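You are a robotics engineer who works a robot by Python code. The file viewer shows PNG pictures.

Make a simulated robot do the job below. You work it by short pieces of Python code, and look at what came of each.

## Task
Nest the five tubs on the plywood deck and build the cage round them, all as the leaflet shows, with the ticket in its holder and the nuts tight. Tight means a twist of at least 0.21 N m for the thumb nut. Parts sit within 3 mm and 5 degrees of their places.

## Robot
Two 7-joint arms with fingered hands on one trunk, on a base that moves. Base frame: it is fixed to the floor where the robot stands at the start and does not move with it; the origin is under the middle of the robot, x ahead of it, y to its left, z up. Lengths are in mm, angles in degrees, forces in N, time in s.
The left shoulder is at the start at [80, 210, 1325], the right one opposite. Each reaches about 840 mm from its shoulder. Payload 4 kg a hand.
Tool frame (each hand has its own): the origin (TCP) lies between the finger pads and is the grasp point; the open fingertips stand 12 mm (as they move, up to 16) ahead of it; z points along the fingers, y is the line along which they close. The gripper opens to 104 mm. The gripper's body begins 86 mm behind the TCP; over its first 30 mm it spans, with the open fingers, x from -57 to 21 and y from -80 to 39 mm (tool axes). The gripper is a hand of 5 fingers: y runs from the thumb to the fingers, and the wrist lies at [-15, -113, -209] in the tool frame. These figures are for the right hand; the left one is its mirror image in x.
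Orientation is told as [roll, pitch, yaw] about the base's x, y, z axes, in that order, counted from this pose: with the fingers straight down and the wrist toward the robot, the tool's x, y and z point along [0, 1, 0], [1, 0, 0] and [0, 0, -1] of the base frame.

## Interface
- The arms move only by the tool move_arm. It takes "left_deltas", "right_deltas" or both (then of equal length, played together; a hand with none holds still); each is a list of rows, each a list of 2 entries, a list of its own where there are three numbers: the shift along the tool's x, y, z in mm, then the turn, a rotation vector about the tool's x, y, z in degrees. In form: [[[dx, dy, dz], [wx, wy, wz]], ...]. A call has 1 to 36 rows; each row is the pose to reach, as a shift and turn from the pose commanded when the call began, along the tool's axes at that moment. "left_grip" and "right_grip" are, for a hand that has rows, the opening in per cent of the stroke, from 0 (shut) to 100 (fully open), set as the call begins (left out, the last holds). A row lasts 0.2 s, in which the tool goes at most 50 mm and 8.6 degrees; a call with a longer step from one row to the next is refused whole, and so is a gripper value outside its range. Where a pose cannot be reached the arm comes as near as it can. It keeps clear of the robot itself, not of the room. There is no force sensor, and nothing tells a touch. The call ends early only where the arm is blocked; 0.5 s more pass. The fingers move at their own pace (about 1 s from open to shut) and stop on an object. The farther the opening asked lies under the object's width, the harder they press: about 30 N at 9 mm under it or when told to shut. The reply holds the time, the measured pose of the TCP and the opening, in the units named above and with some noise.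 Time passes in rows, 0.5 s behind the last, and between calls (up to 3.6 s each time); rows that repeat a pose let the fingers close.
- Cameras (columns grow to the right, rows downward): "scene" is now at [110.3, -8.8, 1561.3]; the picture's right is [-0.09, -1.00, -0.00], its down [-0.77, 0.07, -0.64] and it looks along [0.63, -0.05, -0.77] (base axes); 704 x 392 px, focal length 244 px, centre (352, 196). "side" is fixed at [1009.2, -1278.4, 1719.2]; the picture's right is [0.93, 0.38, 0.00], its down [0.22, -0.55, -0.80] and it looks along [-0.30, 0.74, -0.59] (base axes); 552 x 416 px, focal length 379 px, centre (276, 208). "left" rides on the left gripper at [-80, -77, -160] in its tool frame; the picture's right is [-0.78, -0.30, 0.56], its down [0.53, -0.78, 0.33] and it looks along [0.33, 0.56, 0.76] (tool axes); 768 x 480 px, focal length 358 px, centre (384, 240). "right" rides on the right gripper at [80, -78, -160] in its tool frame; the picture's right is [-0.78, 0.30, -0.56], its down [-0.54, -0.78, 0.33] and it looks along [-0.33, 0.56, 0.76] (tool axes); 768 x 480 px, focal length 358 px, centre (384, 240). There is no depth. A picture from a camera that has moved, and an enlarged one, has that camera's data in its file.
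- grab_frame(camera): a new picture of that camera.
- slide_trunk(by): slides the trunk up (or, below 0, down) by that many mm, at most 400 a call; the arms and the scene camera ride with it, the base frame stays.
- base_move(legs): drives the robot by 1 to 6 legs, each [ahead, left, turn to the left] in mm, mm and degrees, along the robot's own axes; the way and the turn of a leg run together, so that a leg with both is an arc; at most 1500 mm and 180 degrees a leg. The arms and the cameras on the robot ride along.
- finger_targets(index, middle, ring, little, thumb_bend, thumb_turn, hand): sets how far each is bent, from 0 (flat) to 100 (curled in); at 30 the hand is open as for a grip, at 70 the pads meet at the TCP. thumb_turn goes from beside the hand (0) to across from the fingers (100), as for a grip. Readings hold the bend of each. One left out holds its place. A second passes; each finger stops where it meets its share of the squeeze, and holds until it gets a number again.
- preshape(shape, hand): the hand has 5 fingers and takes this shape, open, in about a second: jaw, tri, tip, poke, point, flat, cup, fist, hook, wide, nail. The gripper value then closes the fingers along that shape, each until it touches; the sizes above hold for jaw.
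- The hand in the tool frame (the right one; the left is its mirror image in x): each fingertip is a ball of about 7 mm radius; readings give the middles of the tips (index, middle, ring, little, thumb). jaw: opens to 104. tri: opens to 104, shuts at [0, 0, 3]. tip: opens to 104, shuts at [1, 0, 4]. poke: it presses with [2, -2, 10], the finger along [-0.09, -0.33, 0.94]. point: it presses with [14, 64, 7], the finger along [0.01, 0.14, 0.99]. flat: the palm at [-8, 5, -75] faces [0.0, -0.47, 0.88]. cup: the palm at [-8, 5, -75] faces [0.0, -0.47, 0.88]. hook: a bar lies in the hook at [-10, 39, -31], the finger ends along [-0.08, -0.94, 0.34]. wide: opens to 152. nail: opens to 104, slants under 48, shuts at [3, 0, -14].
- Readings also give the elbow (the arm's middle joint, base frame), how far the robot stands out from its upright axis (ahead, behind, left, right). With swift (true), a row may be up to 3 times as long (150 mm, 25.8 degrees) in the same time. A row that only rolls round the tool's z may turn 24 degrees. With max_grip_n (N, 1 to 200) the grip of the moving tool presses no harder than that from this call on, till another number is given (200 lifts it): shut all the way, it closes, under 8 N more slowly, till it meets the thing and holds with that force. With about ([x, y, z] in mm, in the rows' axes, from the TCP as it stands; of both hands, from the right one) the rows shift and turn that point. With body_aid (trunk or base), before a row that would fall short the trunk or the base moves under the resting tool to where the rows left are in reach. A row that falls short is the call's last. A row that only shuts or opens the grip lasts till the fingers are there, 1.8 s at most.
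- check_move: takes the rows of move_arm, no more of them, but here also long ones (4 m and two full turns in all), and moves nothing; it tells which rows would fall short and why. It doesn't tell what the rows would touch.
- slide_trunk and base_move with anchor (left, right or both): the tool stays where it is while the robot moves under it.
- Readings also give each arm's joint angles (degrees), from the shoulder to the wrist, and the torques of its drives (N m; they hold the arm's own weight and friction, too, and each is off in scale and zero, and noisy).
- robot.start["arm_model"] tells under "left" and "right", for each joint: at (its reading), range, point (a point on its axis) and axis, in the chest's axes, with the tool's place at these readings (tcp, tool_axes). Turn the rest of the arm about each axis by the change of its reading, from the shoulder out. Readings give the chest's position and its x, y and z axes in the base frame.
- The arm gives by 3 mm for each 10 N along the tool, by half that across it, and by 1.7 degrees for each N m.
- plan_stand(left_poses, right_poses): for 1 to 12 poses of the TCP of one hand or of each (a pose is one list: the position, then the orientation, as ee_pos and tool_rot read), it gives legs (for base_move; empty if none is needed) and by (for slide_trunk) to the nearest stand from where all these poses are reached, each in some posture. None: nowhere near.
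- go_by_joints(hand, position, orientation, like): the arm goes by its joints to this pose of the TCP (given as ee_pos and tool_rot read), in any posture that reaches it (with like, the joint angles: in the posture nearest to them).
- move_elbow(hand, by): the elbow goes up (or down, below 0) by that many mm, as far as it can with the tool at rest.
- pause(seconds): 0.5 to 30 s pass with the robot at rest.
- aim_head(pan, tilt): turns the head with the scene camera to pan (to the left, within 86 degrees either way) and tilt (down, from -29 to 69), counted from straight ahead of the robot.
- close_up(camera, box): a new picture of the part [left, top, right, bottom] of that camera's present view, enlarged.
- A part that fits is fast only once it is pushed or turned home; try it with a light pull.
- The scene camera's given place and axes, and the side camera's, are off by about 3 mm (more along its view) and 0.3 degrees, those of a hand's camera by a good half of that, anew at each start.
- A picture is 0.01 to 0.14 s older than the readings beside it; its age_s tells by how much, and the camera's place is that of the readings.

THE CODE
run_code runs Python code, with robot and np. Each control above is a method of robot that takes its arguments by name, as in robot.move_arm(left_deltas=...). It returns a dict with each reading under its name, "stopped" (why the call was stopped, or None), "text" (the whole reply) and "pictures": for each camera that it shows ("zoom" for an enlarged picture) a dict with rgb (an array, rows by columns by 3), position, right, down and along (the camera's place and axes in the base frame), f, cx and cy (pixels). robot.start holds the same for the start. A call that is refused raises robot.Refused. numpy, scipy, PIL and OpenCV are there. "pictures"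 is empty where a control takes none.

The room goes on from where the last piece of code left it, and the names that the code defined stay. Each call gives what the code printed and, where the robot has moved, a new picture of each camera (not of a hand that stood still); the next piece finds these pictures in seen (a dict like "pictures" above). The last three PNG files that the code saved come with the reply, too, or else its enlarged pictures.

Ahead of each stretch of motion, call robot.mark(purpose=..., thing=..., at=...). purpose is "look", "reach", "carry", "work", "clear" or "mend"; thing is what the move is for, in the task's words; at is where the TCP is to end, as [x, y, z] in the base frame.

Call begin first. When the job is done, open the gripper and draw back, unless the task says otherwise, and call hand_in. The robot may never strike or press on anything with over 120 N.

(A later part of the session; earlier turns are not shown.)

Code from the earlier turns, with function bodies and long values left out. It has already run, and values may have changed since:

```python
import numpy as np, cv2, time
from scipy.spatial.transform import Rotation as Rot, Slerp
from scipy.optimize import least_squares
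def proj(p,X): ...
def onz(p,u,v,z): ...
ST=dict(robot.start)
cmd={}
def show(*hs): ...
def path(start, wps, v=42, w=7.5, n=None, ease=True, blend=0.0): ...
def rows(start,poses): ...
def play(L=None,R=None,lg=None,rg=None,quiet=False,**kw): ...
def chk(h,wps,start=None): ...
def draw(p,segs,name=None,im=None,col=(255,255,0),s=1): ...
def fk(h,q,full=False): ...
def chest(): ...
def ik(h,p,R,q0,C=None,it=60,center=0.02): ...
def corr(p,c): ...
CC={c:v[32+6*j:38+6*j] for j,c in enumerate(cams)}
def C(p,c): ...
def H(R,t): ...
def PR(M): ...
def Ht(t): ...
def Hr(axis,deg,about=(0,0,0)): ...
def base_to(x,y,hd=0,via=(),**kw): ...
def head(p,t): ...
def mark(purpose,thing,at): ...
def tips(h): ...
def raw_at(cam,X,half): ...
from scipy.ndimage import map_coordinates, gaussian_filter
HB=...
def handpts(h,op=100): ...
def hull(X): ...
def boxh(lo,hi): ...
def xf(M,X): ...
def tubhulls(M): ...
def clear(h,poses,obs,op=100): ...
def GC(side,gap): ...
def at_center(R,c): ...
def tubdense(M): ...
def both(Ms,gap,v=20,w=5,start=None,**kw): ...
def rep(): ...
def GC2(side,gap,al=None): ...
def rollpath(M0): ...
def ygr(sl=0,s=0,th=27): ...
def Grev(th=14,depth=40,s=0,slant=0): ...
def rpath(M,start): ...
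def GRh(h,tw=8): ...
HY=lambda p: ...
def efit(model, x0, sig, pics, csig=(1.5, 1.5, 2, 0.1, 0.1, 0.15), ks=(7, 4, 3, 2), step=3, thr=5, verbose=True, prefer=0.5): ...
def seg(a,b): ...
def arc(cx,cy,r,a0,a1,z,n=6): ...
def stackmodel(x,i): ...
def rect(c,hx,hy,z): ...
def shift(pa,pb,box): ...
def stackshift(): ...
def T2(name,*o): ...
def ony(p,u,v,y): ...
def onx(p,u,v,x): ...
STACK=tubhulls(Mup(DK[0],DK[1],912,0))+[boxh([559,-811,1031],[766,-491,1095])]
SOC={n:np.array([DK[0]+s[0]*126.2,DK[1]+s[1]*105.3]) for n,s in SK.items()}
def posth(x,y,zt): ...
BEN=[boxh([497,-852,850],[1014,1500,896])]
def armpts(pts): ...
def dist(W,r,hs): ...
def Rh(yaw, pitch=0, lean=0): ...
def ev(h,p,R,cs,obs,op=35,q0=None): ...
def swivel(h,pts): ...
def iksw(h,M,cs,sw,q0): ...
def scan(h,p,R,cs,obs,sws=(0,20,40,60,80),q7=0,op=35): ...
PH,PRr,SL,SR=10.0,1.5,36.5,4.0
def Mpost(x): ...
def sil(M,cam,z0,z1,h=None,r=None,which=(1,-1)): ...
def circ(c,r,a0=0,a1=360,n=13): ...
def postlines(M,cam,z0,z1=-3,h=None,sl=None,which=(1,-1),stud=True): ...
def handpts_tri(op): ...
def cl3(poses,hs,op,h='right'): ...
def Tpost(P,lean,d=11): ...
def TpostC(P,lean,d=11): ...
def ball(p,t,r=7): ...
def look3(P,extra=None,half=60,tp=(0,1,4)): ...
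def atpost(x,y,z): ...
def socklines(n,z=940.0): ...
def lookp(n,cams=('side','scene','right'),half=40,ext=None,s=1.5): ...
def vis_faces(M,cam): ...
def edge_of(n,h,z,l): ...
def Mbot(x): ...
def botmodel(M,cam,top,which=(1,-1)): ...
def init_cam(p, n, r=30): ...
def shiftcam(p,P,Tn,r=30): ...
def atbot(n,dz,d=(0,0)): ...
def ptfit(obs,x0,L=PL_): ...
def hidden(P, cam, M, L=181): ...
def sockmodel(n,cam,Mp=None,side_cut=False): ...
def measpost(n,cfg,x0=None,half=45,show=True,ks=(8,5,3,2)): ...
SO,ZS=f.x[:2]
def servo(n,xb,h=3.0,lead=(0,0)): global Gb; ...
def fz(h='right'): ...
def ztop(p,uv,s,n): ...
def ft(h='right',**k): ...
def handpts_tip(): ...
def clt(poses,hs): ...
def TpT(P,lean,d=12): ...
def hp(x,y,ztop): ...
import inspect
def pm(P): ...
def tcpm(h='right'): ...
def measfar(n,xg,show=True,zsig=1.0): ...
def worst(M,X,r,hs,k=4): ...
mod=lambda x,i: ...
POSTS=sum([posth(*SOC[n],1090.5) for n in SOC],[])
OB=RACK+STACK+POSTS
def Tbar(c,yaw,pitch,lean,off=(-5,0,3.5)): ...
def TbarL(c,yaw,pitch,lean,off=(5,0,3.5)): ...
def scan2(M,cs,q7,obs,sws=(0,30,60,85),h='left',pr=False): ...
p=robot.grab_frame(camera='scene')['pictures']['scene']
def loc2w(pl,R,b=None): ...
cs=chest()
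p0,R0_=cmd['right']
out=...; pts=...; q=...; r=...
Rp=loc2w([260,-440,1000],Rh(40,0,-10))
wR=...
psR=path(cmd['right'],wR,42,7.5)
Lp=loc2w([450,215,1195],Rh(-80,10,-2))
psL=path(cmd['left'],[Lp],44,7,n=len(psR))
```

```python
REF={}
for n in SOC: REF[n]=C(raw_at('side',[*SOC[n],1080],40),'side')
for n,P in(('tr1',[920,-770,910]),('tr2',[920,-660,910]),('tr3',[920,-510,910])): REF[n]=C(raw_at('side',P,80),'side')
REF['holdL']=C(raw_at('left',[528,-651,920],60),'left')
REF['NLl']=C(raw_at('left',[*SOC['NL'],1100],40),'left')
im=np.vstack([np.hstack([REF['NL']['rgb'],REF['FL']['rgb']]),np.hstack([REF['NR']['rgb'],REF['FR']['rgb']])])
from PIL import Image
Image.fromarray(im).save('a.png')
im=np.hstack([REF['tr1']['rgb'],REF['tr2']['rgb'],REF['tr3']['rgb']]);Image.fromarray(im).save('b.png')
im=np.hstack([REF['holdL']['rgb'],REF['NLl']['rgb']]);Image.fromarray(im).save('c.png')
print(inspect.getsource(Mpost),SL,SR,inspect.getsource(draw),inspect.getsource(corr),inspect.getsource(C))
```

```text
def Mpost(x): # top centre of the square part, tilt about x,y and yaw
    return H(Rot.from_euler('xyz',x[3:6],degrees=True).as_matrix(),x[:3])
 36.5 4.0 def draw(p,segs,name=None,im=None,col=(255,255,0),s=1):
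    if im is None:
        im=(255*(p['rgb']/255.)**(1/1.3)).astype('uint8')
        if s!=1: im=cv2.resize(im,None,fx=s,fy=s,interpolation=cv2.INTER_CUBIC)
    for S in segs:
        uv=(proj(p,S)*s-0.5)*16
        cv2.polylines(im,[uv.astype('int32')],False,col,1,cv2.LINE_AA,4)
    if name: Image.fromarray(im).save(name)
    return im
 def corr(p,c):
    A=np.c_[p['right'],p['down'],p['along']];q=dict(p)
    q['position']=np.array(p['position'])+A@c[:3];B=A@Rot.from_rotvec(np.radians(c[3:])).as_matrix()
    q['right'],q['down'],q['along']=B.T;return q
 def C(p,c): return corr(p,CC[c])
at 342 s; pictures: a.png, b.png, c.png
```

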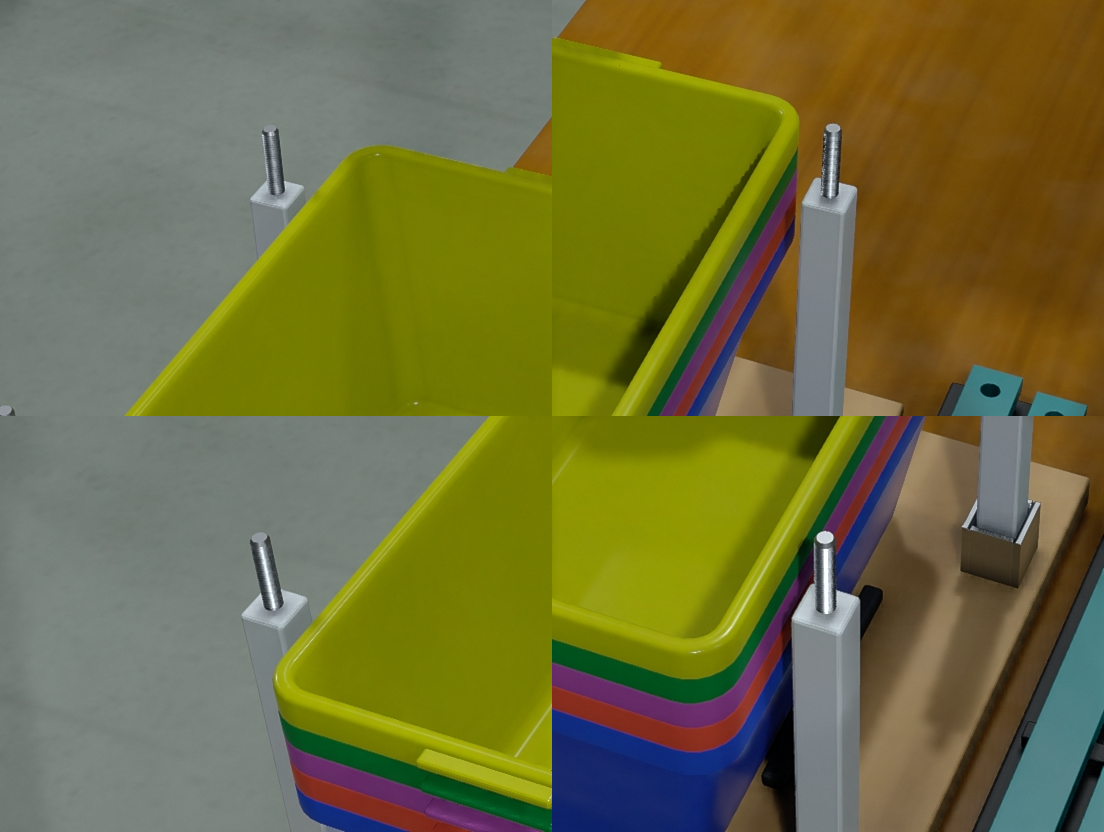

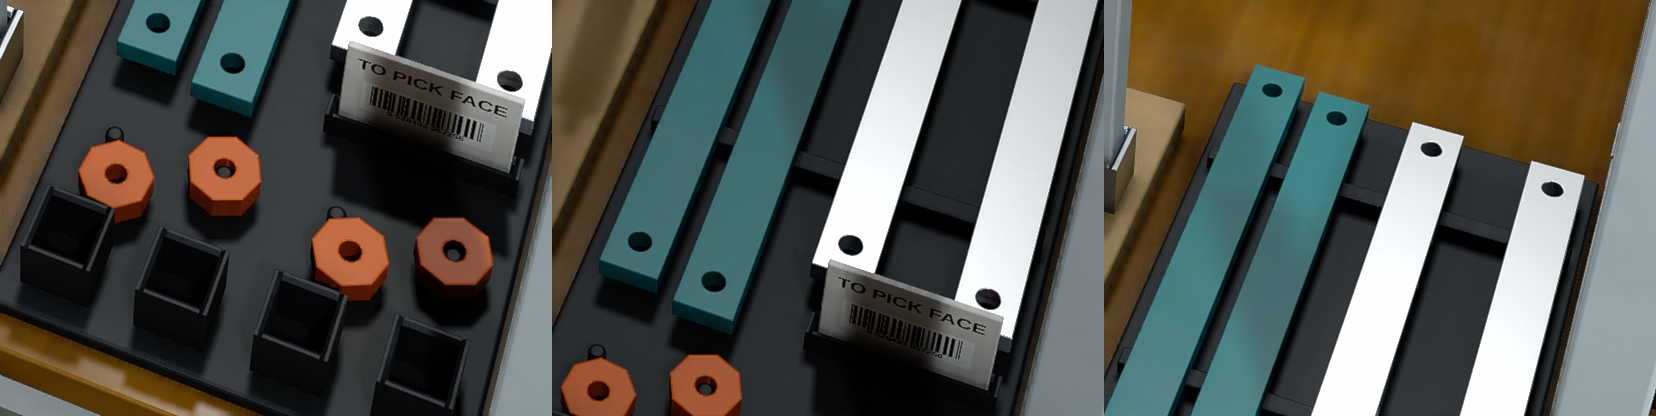

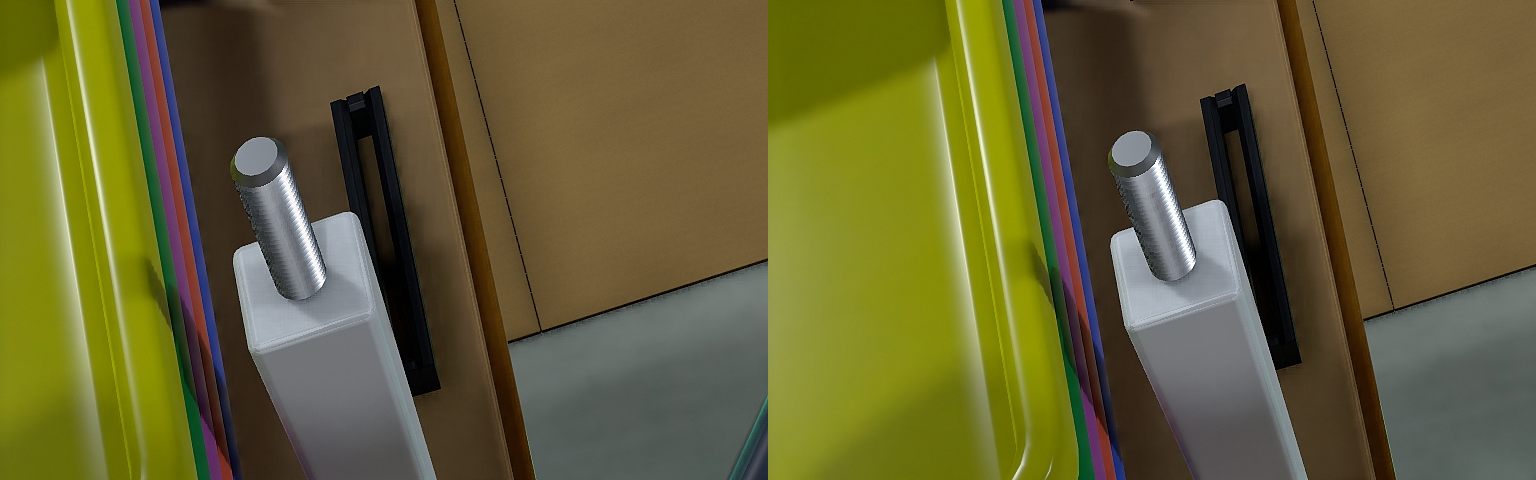

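```python
for n,uv in(('NL',(270,128.5)),('FL',(280.5,127.5)),('NR',(260,121)),('FR',(273,121))):
    print(n,[(onz(REF[n],*uv,z)[:2]-SOC[n]).round(1).tolist() for z in(1125,1126,1127)])
mark('reach','steel bar',[934,-577,1000])
head(22,54)
base_to(1030,-1163,80,via=[(178,-980,28),(300,-1180,58),(660,-1205,72)])
show('left','right');print(ST['chest position'])
```

```text
NL [[-1.2, 2.8], [-0.4, 1.5], [0.4, 0.3]]
FL [[-1.2, 2.2], [-0.8, 1.0], [-0.4, -0.2]]
NR [[-1.9, 2.2], [-1.1, 1.4], [-0.3, 0.5]]
FR [[-2.3, 2.0], [-1.9, 1.1], [-1.5, 0.2]]
[[np.float64(-117.9), np.float64(-252.5), 16.0], [np.float64(-47.7), np.float64(-232.1), 30], [np.float64(129.8), np.float64(-337.7), 14], [np.float64(130.4), np.float64(-349.1), 8]] -> [1031.5, -1158.5, 80.4] stopped None
left pos [899.8, -674.1, 1192.8] rot [-2.0, 10.2, -0.4] w 36.6 | cmd [ 899.8 -674.1 1192.8] [-2.  10.2 -0.4] q [58.1, 93.6, -94.5, 91.9, 115.4, -68.9, -51.2] elbow [600.7, -858.3, 1444.3]
right pos [1513.0, -971.0, 1000.0] rot [-9.6, 0.3, 120.3] w 46.0 | cmd [1513. -971. 1000.] [ -9.6   0.3 120.3] q [107.0, 91.6, -143.6, 96.7, 162.5, -21.1, -123.3] elbow [1514.2, -1258.5, 1448.8]
[1035.2, -1153.2, 1424.8]
at 353 s; pictures: scene, right, left, side
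```

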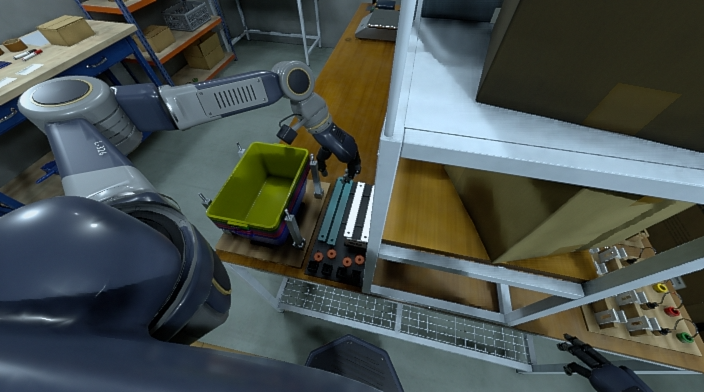

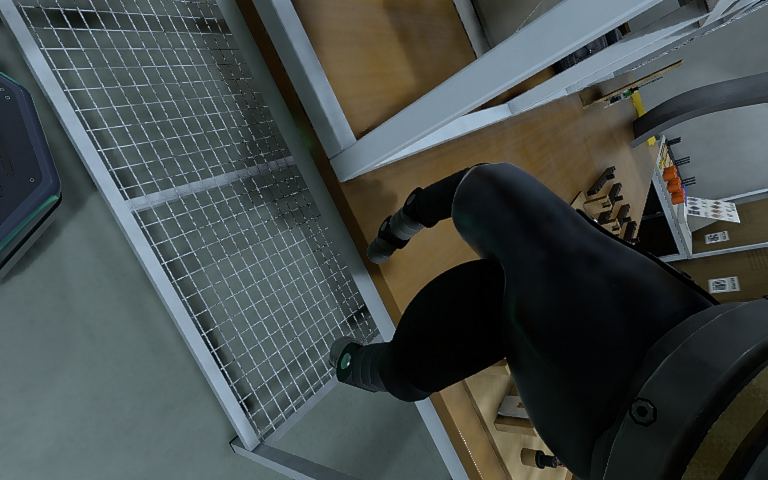

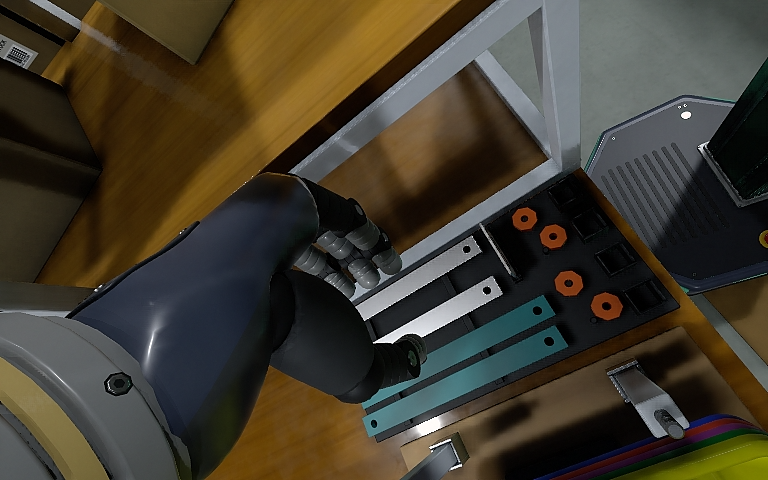

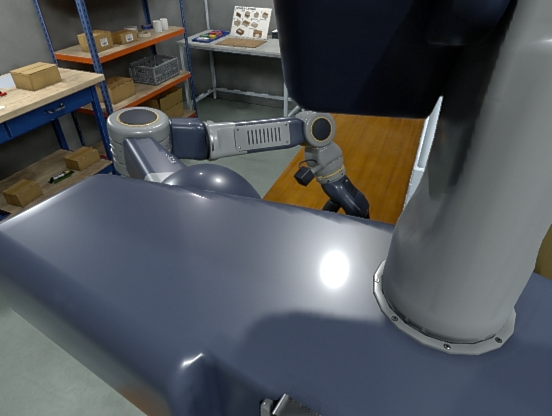

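```python
ZST=1127.2
HOL={'t1':[(850.6,-456.6),(848.7,-711)],'t2':[(885.2,-463.1),(884,-717.2)],'s1':[(935,-465.5),(933,-679)],'s2':[(994,-469.7),(991,-681)]}
def known(p=None):
    o=[circ([*h,913.5],4.5) for k in HOL for h in HOL[k]]+[circ([*SOC[n],ZST],3) for n in SOC]
    for n in SOC: o.append(np.array([[SOC[n][0]+a*14.5,SOC[n][1]+b*14.5,ZS] for a,b in((1,1),(1,-1),(-1,-1),(-1,1),(1,1))]))
    return o
ps1=C(raw_at('scene',[890,-640,910],150),'scene');draw(ps1,known(),'a.png',s=2)
ps2=C(raw_at('scene',[660,-660,1100],160),'scene');draw(ps2,known(),'b.png',s=2)
pl1=C(raw_at('left',[880,-660,910],140),'left');draw(pl1,known(),'c.png',s=1.8)
print(ps1['position'],CC)
```

```text
[ 1024.2 -1053.   1658.7] {'scene': array([-0.9, -0.8, -2.2,  0.1, -0.1, -0.3]), 'side': array([-0.3, -0.8, -1.3,  0. , -0. , -0. ]), 'left': array([ 0.,  0.,  0.,  0., -0., -0.]), 'right': array([-0.3,  0.6,  1.1, -0. , -0. ,  0. ])}
at 353 s; pictures: a.png, b.png, c.png
```

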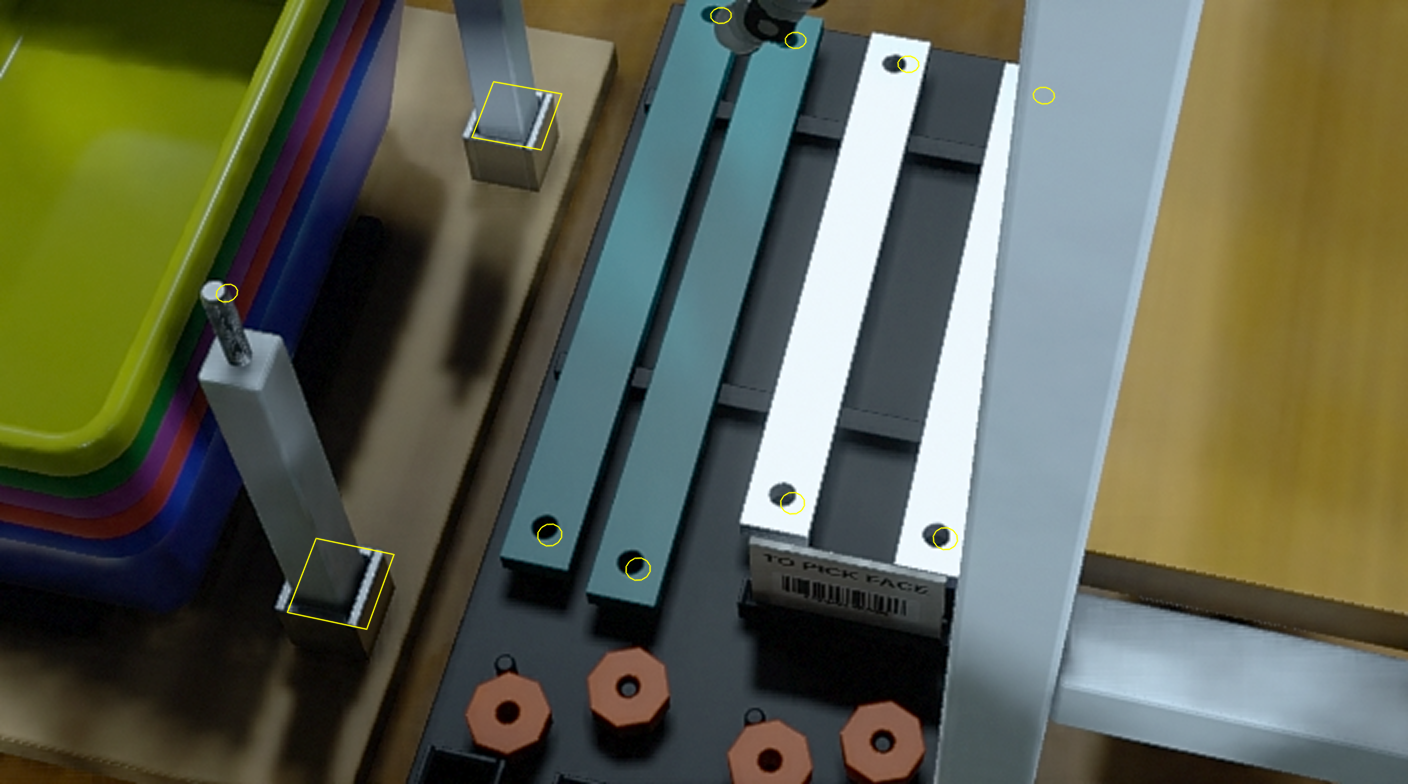

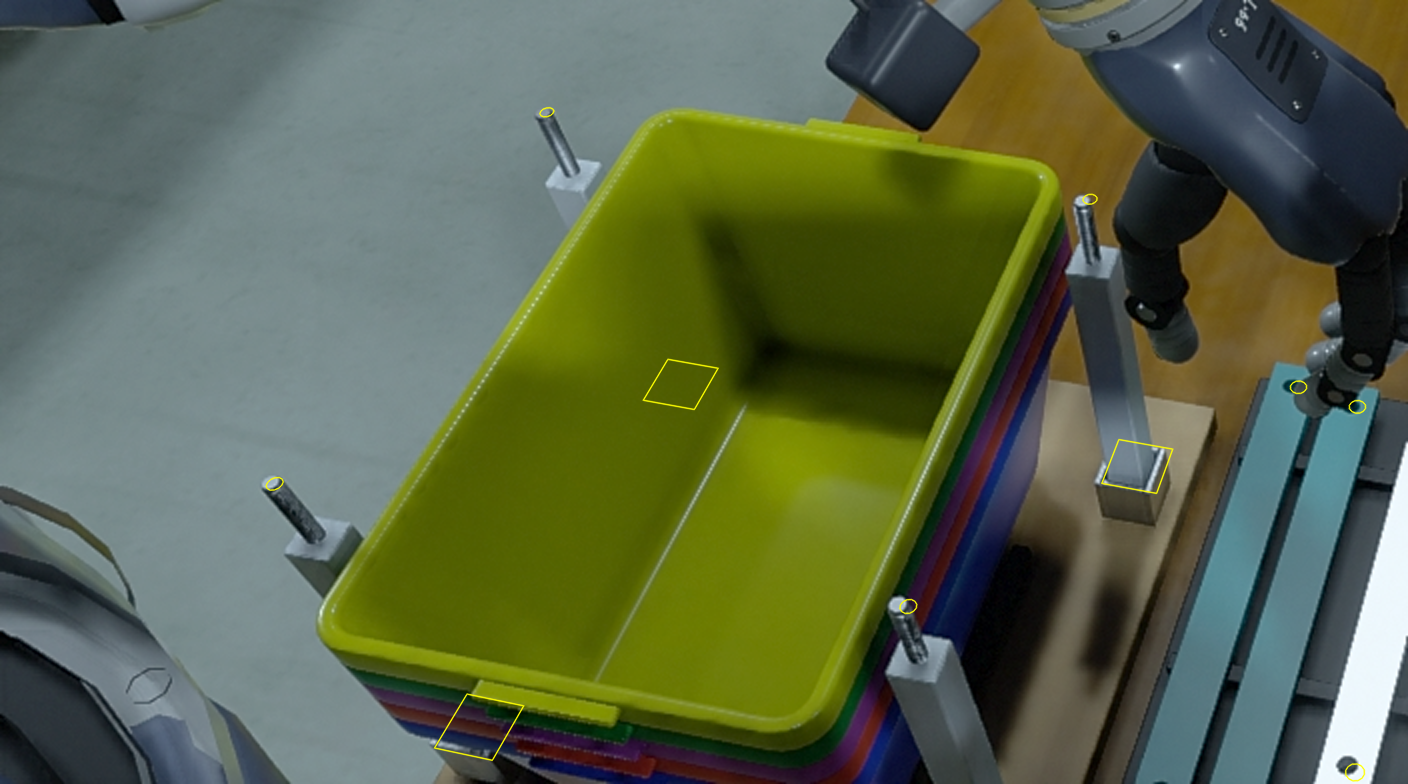

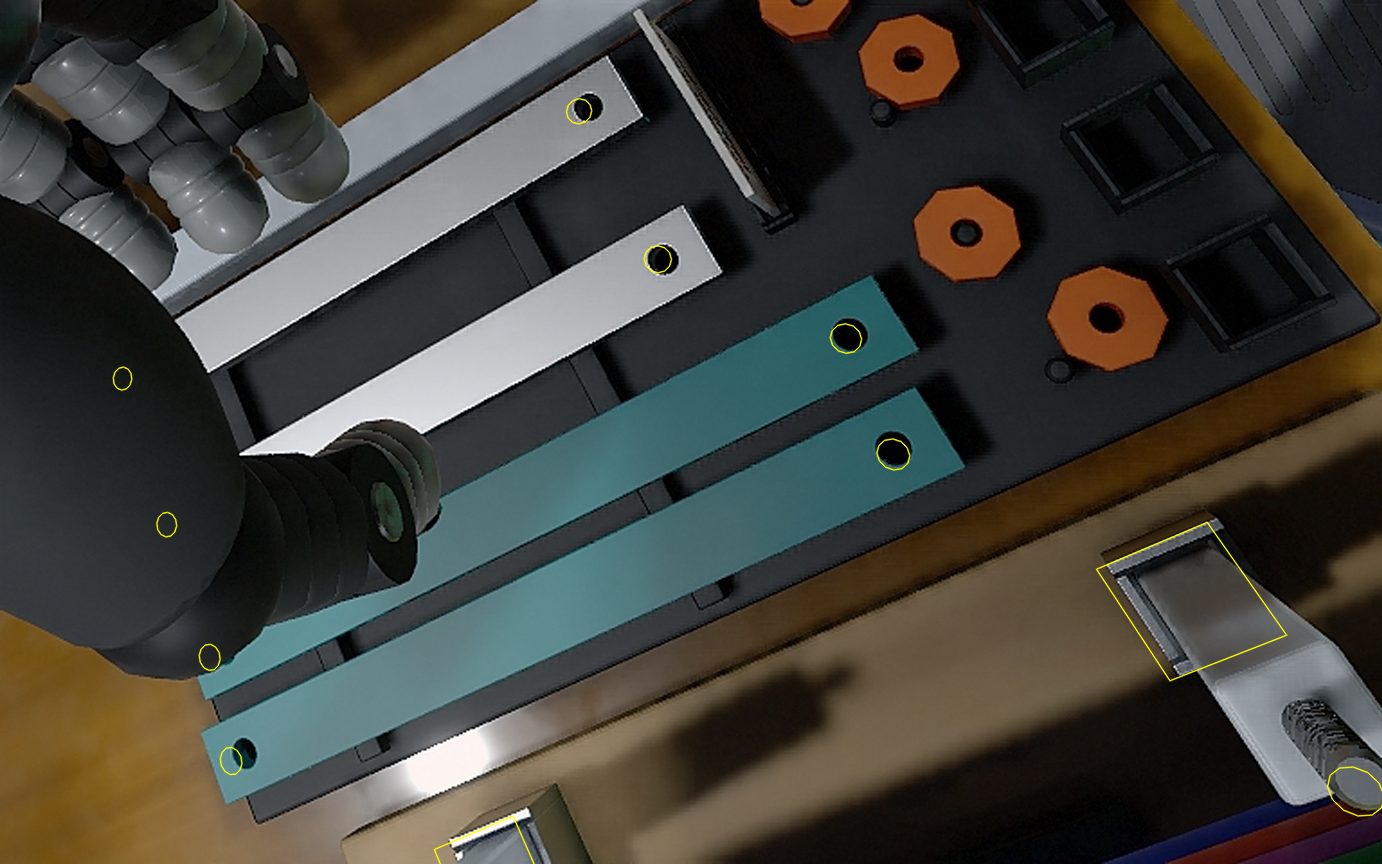

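```python
from scipy.ndimage import map_coordinates
def gimg(p):
    if '_g' not in p: p['_g']=gaussian_filter(255*(p['rgb']/255.)**(1/1.4),(.9,.9,0))
    return p['_g']
def findcirc(p,P,r,rng=5,sign=-1,M=None,a0=0,a1=360):
    # centre (pixel) of a circle of radius r round P; sign -1: dark inside
    g=gimg(p).mean(2);P=np.array(P,float);a=np.radians(np.linspace(a0,a1,36,endpoint=False));U=np.c_[np.cos(a),np.sin(a),0*a]
    if M is not None: U=U@M[:3,:3].T
    c=proj(p,P);sc=p['f']/((P-p['position'])@p['along']);d=max(.45,1.3/sc)
    ui=proj(p,P+U*(r-d))-c;uo=proj(p,P+U*(r+d))-c
    def score(C_):
        f=lambda u:map_coordinates(g,[(C_[:,None,1]+u[None,:,1])-.5,(C_[:,None,0]+u[None,:,0])-.5],order=1,mode='nearest')
        e=sign*(f(ui)-f(uo));return (np.sign(e)*np.sqrt(abs(e))).mean(1)
    for R_,n in((rng*sc,41),(rng*sc/15,15)):
        t=np.linspace(-R_,R_,n);G_=np.array(np.meshgrid(t,t)).reshape(2,-1).T+c;s=score(G_);c=G_[s.argmax()]
    return c,s.max()
F={};
for k in HOL:
    for j in(0,1): F[k+str(j)]=(np.array([*HOL[k][j],913.5]),4.5,-1)
for j,h in enumerate(((855.5,-781),(894.6,-762),(950,-777),(985,-765))): F['n%d'%j]=(np.array([*h,911.]),4.3,-1)
for n in SOC: F[n]=(np.array([*SOC[n],ZST]),3.3,1)
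ps3=C(raw_at('scene',[920,-770,910],80),'scene');pl2=C(raw_at('left',[920,-770,910],80),'left')
ps4=C(raw_at('scene',[536,-651,1127],110),'scene');ps5=C(raw_at('scene',[788,-651,1127],110),'scene')
views=[('side',REF['tr1'],['t11','t21','s11','s21','n0','n1','n2','n3']),('side',REF['tr3'],['t10','t20','s10','s20'])]+[('side',REF[n],[n]) for n in SOC]+\
[('scene',ps1,['t11','t21','s11','s21','s10']),('scene',ps3,['n0','n1','n2','n3']),('scene',ps4,['NL','NR']),('scene',ps5,['FL','FR']),('left',pl1,['t10','t11','t21','s11','s21']),('left',pl2,['n0','n1','n2','n3'])]
OBS=[];tiles=[]
for cam,p,ks in views:
    for k in ks:
        uv,s=findcirc(p,F[k][0],F[k][1],rng=6,sign=F[k][2]);OBS.append((cam,p,k,uv))
        sc=p['f']/((F[k][0]-p['position'])@p['along']);t=np.linspace(-9*sc,9*sc,110);X_,Y_=np.meshgrid(t+uv[0]-.5,t+uv[1]-.5)
        im=cv2.remap(p['rgb'],X_.astype('float32'),Y_.astype('float32'),cv2.INTER_CUBIC).copy();cv2.drawMarker(im,(55,55),(255,255,0),cv2.MARKER_CROSS,6);cv2.putText(im,cam[:2]+k,(2,12),0,.45,(255,255,0));tiles.append(im)
while len(tiles)%10: tiles.append(tiles[0]*0)
Image.fromarray(np.vstack([np.hstack(tiles[i:i+10]) for i in range(0,len(tiles),10)])).save('a.png')
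```

```text
at 353 s; pictures: a.png
```

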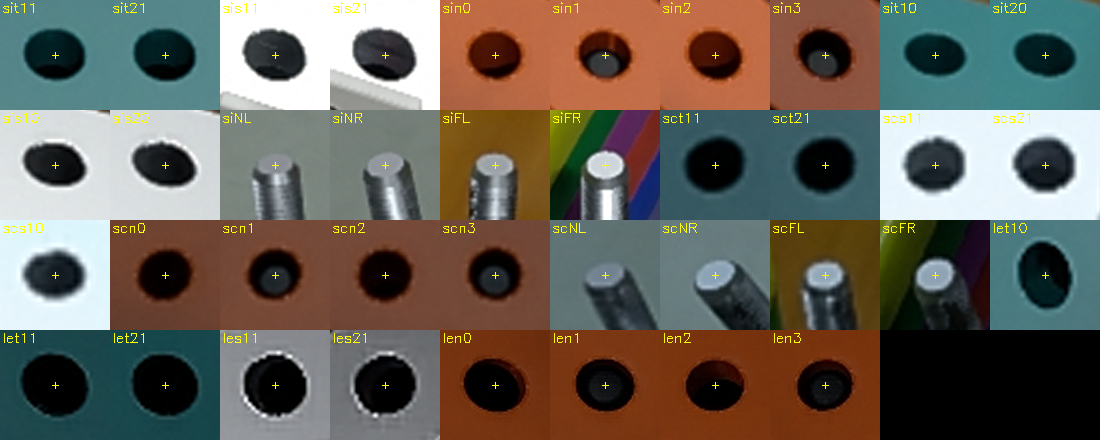

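```python
keys=list(F)
def unp(v):
    P={}
    for i,k in enumerate(keys):
        z=v[-15] if k[0] in 'ts' else v[-14] if k[0]=='n' else v[-13]
        P[k]=np.array([F[k][0][0]+v[2*i],F[k][0][1]+v[2*i+1],F[k][0][2]+z])
    return P,{'scene':v[-12:-6],'left':v[-6:],'side':np.zeros(6)}
def res(v):
    P,cc=unp(v);o=[]
    for cam,p,k,uv in OBS:
        q=corr(p,cc[cam]);o+=list((proj(q,P[k])-uv)*((P[k]-p['position'])@p['along'])/p['f']/.25)
    for n in SOC: o+=list((P[n][:2]-SOC[n])/1.0)
    o+=[(np.linalg.norm(P['s10']-P['s11'])-np.linalg.norm(P['s20']-P['s21']))/.1,(np.linalg.norm(P['t10']-P['t11'])-np.linalg.norm(P['t20']-P['t21']))/.1]
    return np.r_[o,v[-15:-12]/2,v[-12:]/np.tile([4,4,4,.3,.3,.3],2)]
f=least_squares(res,np.zeros(2*len(keys)+15));P,cc=unp(f.x)
print(np.round(np.sqrt(np.mean(f.fun[:2*len(OBS)]**2))*.25,2),{k:c.round(2).tolist() for k,c in cc.items()})
for k in P: print(k,P[k].round(1))
print([round(np.linalg.norm(P[a]-P[b]),1) for a,b in(('s10','s11'),('t10','t11'),('NL','NR'),('FL','FR'),('NL','FL'),('NR','FR'))])
W=P;cc0=cc
for cam,p in(('scene',ps1),('left',pl1)):
    for X in(W['s11'],W['NL'],W['FR']):
        q=corr(p,cc[cam]);uv=proj(q,X);print(cam,(onz(p,*uv,X[2])-X).round(1))
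```

```text
0.05 {'scene': [1.67, 0.07, -4.24, -0.02, 0.16, -0.03], 'left': [-3.3, -0.28, -4.48, -0.03, -0.18, 0.11], 'side': [0.0, 0.0, 0.0, 0.0, 0.0, 0.0]}
t10 [ 851.2 -456.6  914.2]
t11 [ 850.1 -709.   914.2]
t20 [ 885.9 -463.5  914.2]
t21 [ 884.8 -715.9  914.2]
s10 [ 933.8 -466.5  914.2]
s11 [ 932.9 -677.   914.2]
s20 [ 993.1 -470.6  914.2]
s21 [ 992.1 -681.1  914.2]
n0 [ 857.1 -779.8  911.4]
n1 [ 896.1 -761.3  911.4]
n2 [ 951.3 -776.9  911.4]
n3 [ 988.2 -761.7  911.4]
NL [ 536.7 -545.8 1126.9]
NR [ 535.9 -756.4 1126.9]
FL [ 788.6 -546.2 1126.9]
FR [ 787.2 -756.5 1126.9]
[np.float64(210.5), np.float64(252.4), np.float64(210.6), np.float64(210.3), np.float64(251.9), np.float64(251.3)]
scene [-4.2  0.2  0. ]
scene [-2.2 -0.8  0. ]
scene [-2.7  0.1  0. ]
left [-1.1 -3.6  0. ]
left [ 7.6 -7.1  0. ]
left [ 1.5 -1.8  0. ]
at 353 s; pictures: none, as the robot has not moved
```

```python
def CS(p): return corr(C(p,'scene'),cc0['scene'])
tp=tips('left');print(tp.round(1),ST['left_ee_pos'])
pa=CS(raw_at('scene',tp[[0,4]].mean(0),40));pb=corr(C(raw_at('left',tp[[0,4]].mean(0),45),'left'),cc0['left'])
draw(pa,[ball(pa,t) for t in tp],'a.png',s=1.5);draw(pb,[ball(pb,t) for t in tp],'b.png',s=1.5)
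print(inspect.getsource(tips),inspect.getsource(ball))
```

```text
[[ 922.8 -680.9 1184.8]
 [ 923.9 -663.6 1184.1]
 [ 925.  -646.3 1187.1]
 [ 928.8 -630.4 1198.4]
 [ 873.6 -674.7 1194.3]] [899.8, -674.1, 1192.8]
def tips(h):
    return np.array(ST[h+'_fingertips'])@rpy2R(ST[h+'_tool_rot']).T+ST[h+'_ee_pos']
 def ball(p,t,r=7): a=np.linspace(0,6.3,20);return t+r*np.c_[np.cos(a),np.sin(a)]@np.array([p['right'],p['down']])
at 353 s; pictures: a.png, b.png
```

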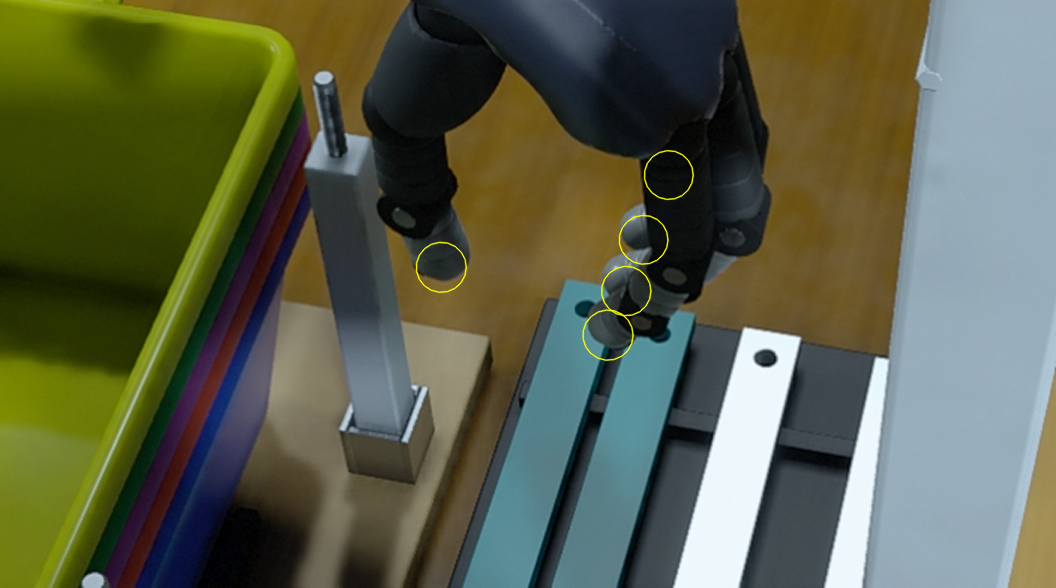

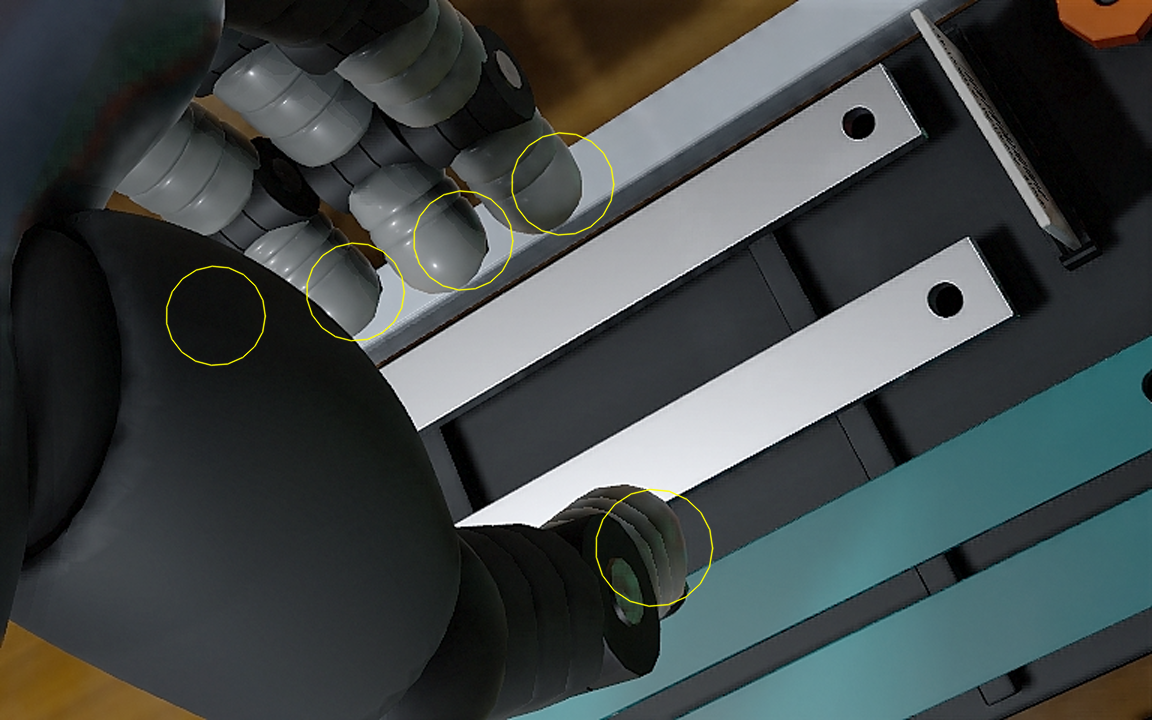

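```python
DW=np.array([0,1.3,3.6])
def joints(h,q=None,cs=None):
    c,Rc=cs or chest();P,Rt,pts,ax=fk(h,np.array(ST[h+'_joint angles']) if q is None else q,True);return pts@Rc.T+c,np.array(ax)@Rc.T
def ring(c,a,r,n=24):
    u=np.cross(a,[0.3,0.2,1]);u/=np.linalg.norm(u);v=np.cross(a,u);t=np.linspace(0,2*np.pi,n+1);return c+r*(np.outer(np.cos(t),u)+np.outer(np.sin(t),v))
pts,ax=joints('left');print(pts.round(),ax.round(2))
Wc=pts[5]+DW
pa=CS(raw_at('scene',Wc,90));pb=C(raw_at('side',Wc,110),'side')
segs=[ring(Wc+s*ax[5]*42,ax[5],30) for s in(1,-1)]+[ring(Wc,ax[5],42),np.array([Wc-60*ax[5],Wc+60*ax[5]]),np.array([Wc,Wc+100*ax[6]]),np.array([Wc,Wc-100*ax[6]])]
draw(pa,segs,'a.png',s=1.6);draw(pb,segs,'b.png',s=1.6)
```

```text
[[  840. -1042.  1495.]
 [  840. -1042.  1425.]
 [  773.  -982.  1431.]
 [  603.  -857.  1445.]
 [  683.  -801.  1437.]
 [  823.  -653.  1420.]
 [  854.  -655.  1358.]] [[ 0.   0.   1. ]
 [ 0.7  0.8 -0. ]
 [ 0.7 -0.7 -0.1]
 [-0.1 -0.  -1. ]
 [-0.7 -0.7  0.1]
 [ 0.7 -0.6  0.4]
 [-0.5  0.   0.9]]
at 353 s; pictures: a.png, b.png
```

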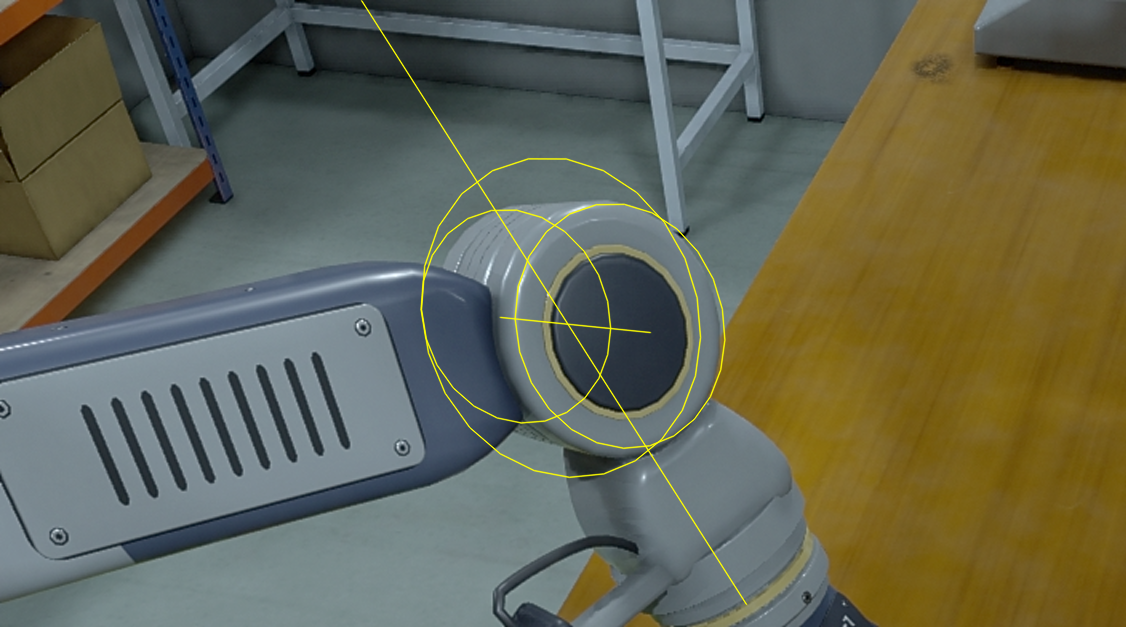

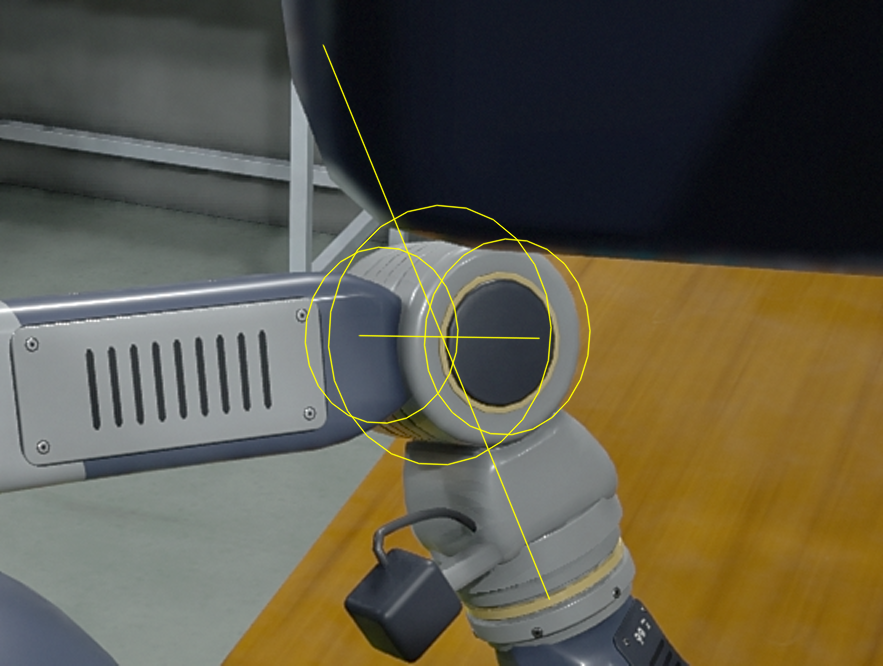

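```python
def barpose(k):
    a,b=W[k+'0'],W[k+'1'];d=a-b;return (a+b)/2-[0,0,4],np.degrees(np.arctan2(-d[0],d[1]))
def robo(M): return PR(Ht(-DW)@M)
def wor(p,R): return Ht(DW)@H(R,p)
def armsim(h,ps,obs,q=None,pr=True):
    q=np.array(ST[h+'_joint angles']) if q is None else q;cs=chest();out=[]
    for pp,RR in ps:
        q,ep,er,mg,pts=ik(h,pp,RR,q,cs,it=14,center=.05);A,r=armpts(pts+DW);r=r-5;out.append((round(mg-ep*3),round(dist(A,r,obs))))
    if pr: print(out,q.round(),'elbow',pts[3].round(),'wrist',(pts[5]+DW).round())
    return q
def handcl(h,ps,obs,op=35,zmax=99):
    X,r=handpts(h,op);k=X[:,2]<zmax;return [round(float(dist(X[k]@R.T+p+DW,r[k],obs))) for p,R in ps]
c,yw=barpose('s1');print(c,yw)
Ms1=TbarL(c,yw,5.5,1.5,off=(8,-0.7,3.6))
pre=robo(Ht([0,0,22])@Ms1)
wps=[(pre[0]+[-6,-30,150],pre[1]),(pre[0]+[0,-4,50],pre[1]),pre]
ps=path(cmd['left'],wps,42,7)
print(len(ps));armsim('left',ps+[robo(Ms1)],OB);print(handcl('left',ps+[robo(Ms1)],OB))
chk('left',ps+[robo(Ms1)]);
```

```text
[ 933.4 -571.7  910.2] -0.24120147510944373
8
[(38, 140), (45, 137), (46, 134), (47, 115), (49, 76), (50, 37), (45, 2), (41, 2), (36, -4)] [ 31.  50. -74.  38.  87. -61. -88.] elbow [ 739. -836. 1230.] wrist [ 841. -570. 1133.]
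[54, 46, 38, 35, 37, 36, 1, 1, -5]
every row is in reach
left fingertips at the last pose, as now bent (base frame): [[957.0, -587.0, 905.0], [957.0, -570.0, 906.0], [959.0, -553.0, 910.0], [962.0, -539.0, 922.0], [907.0, -581.0, 911.0]]
at 353 s; pictures: scene, side
```

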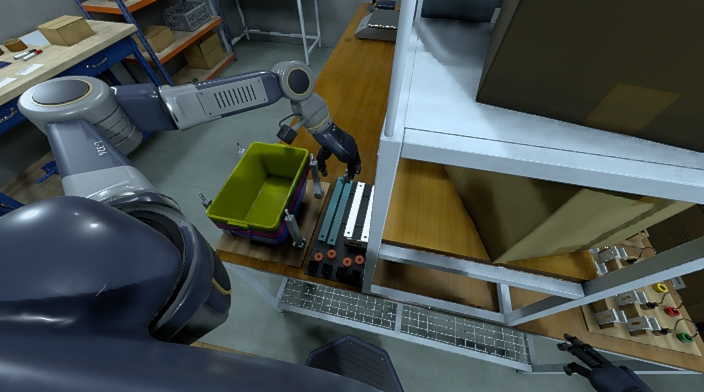

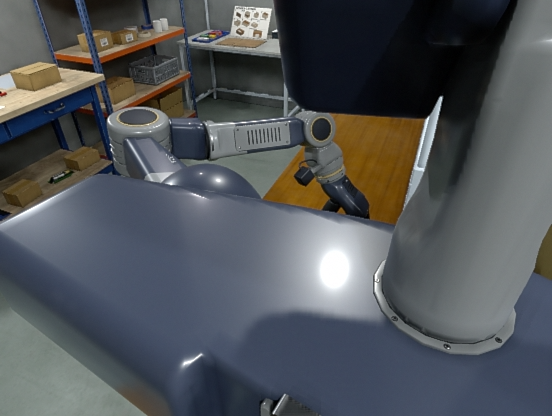

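```python
def aabb(e):
    lo=np.full(3,-1e5);hi=np.full(3,1e5)
    for row in e:
        k=np.argmax(abs(row[:3]))
        if abs(row[k])<.999: return None
        if row[k]>0: hi[k]=min(hi[k],-row[3])
        else: lo[k]=max(lo[k],row[3])
    return lo,hi
def dist(X,r,hs):
    best=1e9
    for e in hs:
        b=aabb(e);d=(X@e[:,:3].T+e[:,3]).max(1)
        if b is not None: d=np.where(d>0,np.linalg.norm(np.maximum(0,np.maximum(b[0]-X,X-b[1])),axis=1),d)
        best=min(best,(d-r).min())
    return best
armsim('left',ps+[robo(Ms1)],OB);hc=handcl('left',ps+[robo(Ms1)],OB);print(hc,HB)
if min(hc)>0:
    mark('reach','steel bar',robo(Ms1)[0])
    play(L=ps,lg=23)
    def lookL(P,half=50,extra=[],hl=50):
        tp=tips('left')+DW
        pa=CS(raw_at('scene',P,half));pb=corr(C(raw_at('left',P,hl),'left'),cc0['left'])
        draw(pa,[ball(pa,t) for t in tp]+extra,'a.png',s=1.6);draw(pb,[ball(pb,t) for t in tp]+extra,'b.png',s=1.5);print(tp.round(1));return pa,pb
    def barlines(c,yw,L=236,z=4): return [xf(Ht(c)@Hr([0,0,1],yw),np.array([[a*12.5,b*L/2,z] for a,b in((1,1),(1,-1),(-1,-1),(-1,1),(1,1))]))]
    pa,pb=lookL(c+[0,-10,15],extra=barlines(c,yw)+[circ(W['s11'],5)],hl=80)
    pw=CS(raw_at('scene',[820,-560,1127],60));draw(pw,[circ(W['FL'],3)],'c.png',s=1.3)
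```

```text
[(38, 149), (45, 160), (46, 166), (47, 128), (49, 89), (50, 53), (45, 22), (41, 13), (36, 6)] [ 31.  50. -74.  38.  87. -61. -88.] elbow [ 739. -836. 1230.] wrist [ 841. -570. 1133.]
[54, 46, 41, 40, 54, 51, 21, 12, 6] [([-15, 20, -88], 18), ([-45, 15, -82], 13), ([-45, -15, -105], 16), ([-15, -55, -135], 34), ([-15, -80, -168], 40), ([-15, -113, -209], 48), ([80, -78, -160], 26), ([-43, 57, -19], 8), ([-46, 40, -50], 9), ([0, -60, 2], 9)]
left pos [932.2, -580.2, 933.3] rot [1.7, 5.4, 0.2] w 36.7 | cmd [ 934.4 -581.1  931.9] [ 1.5  5.5 -0.1] q [35.3, 61.3, -99.9, 44.3, 110.9, -53.1, -85.0] elbow [704.4, -810.8, 1283.8]
[[ 955.5 -584.4  930.6]
 [ 956.9 -567.9  931. ]
 [ 957.2 -551.1  935.1]
 [ 960.5 -535.7  947.8]
 [ 906.  -579.6  936.1]]
at 355 s; pictures: scene, left, side, a.png, b.png, c.png
```

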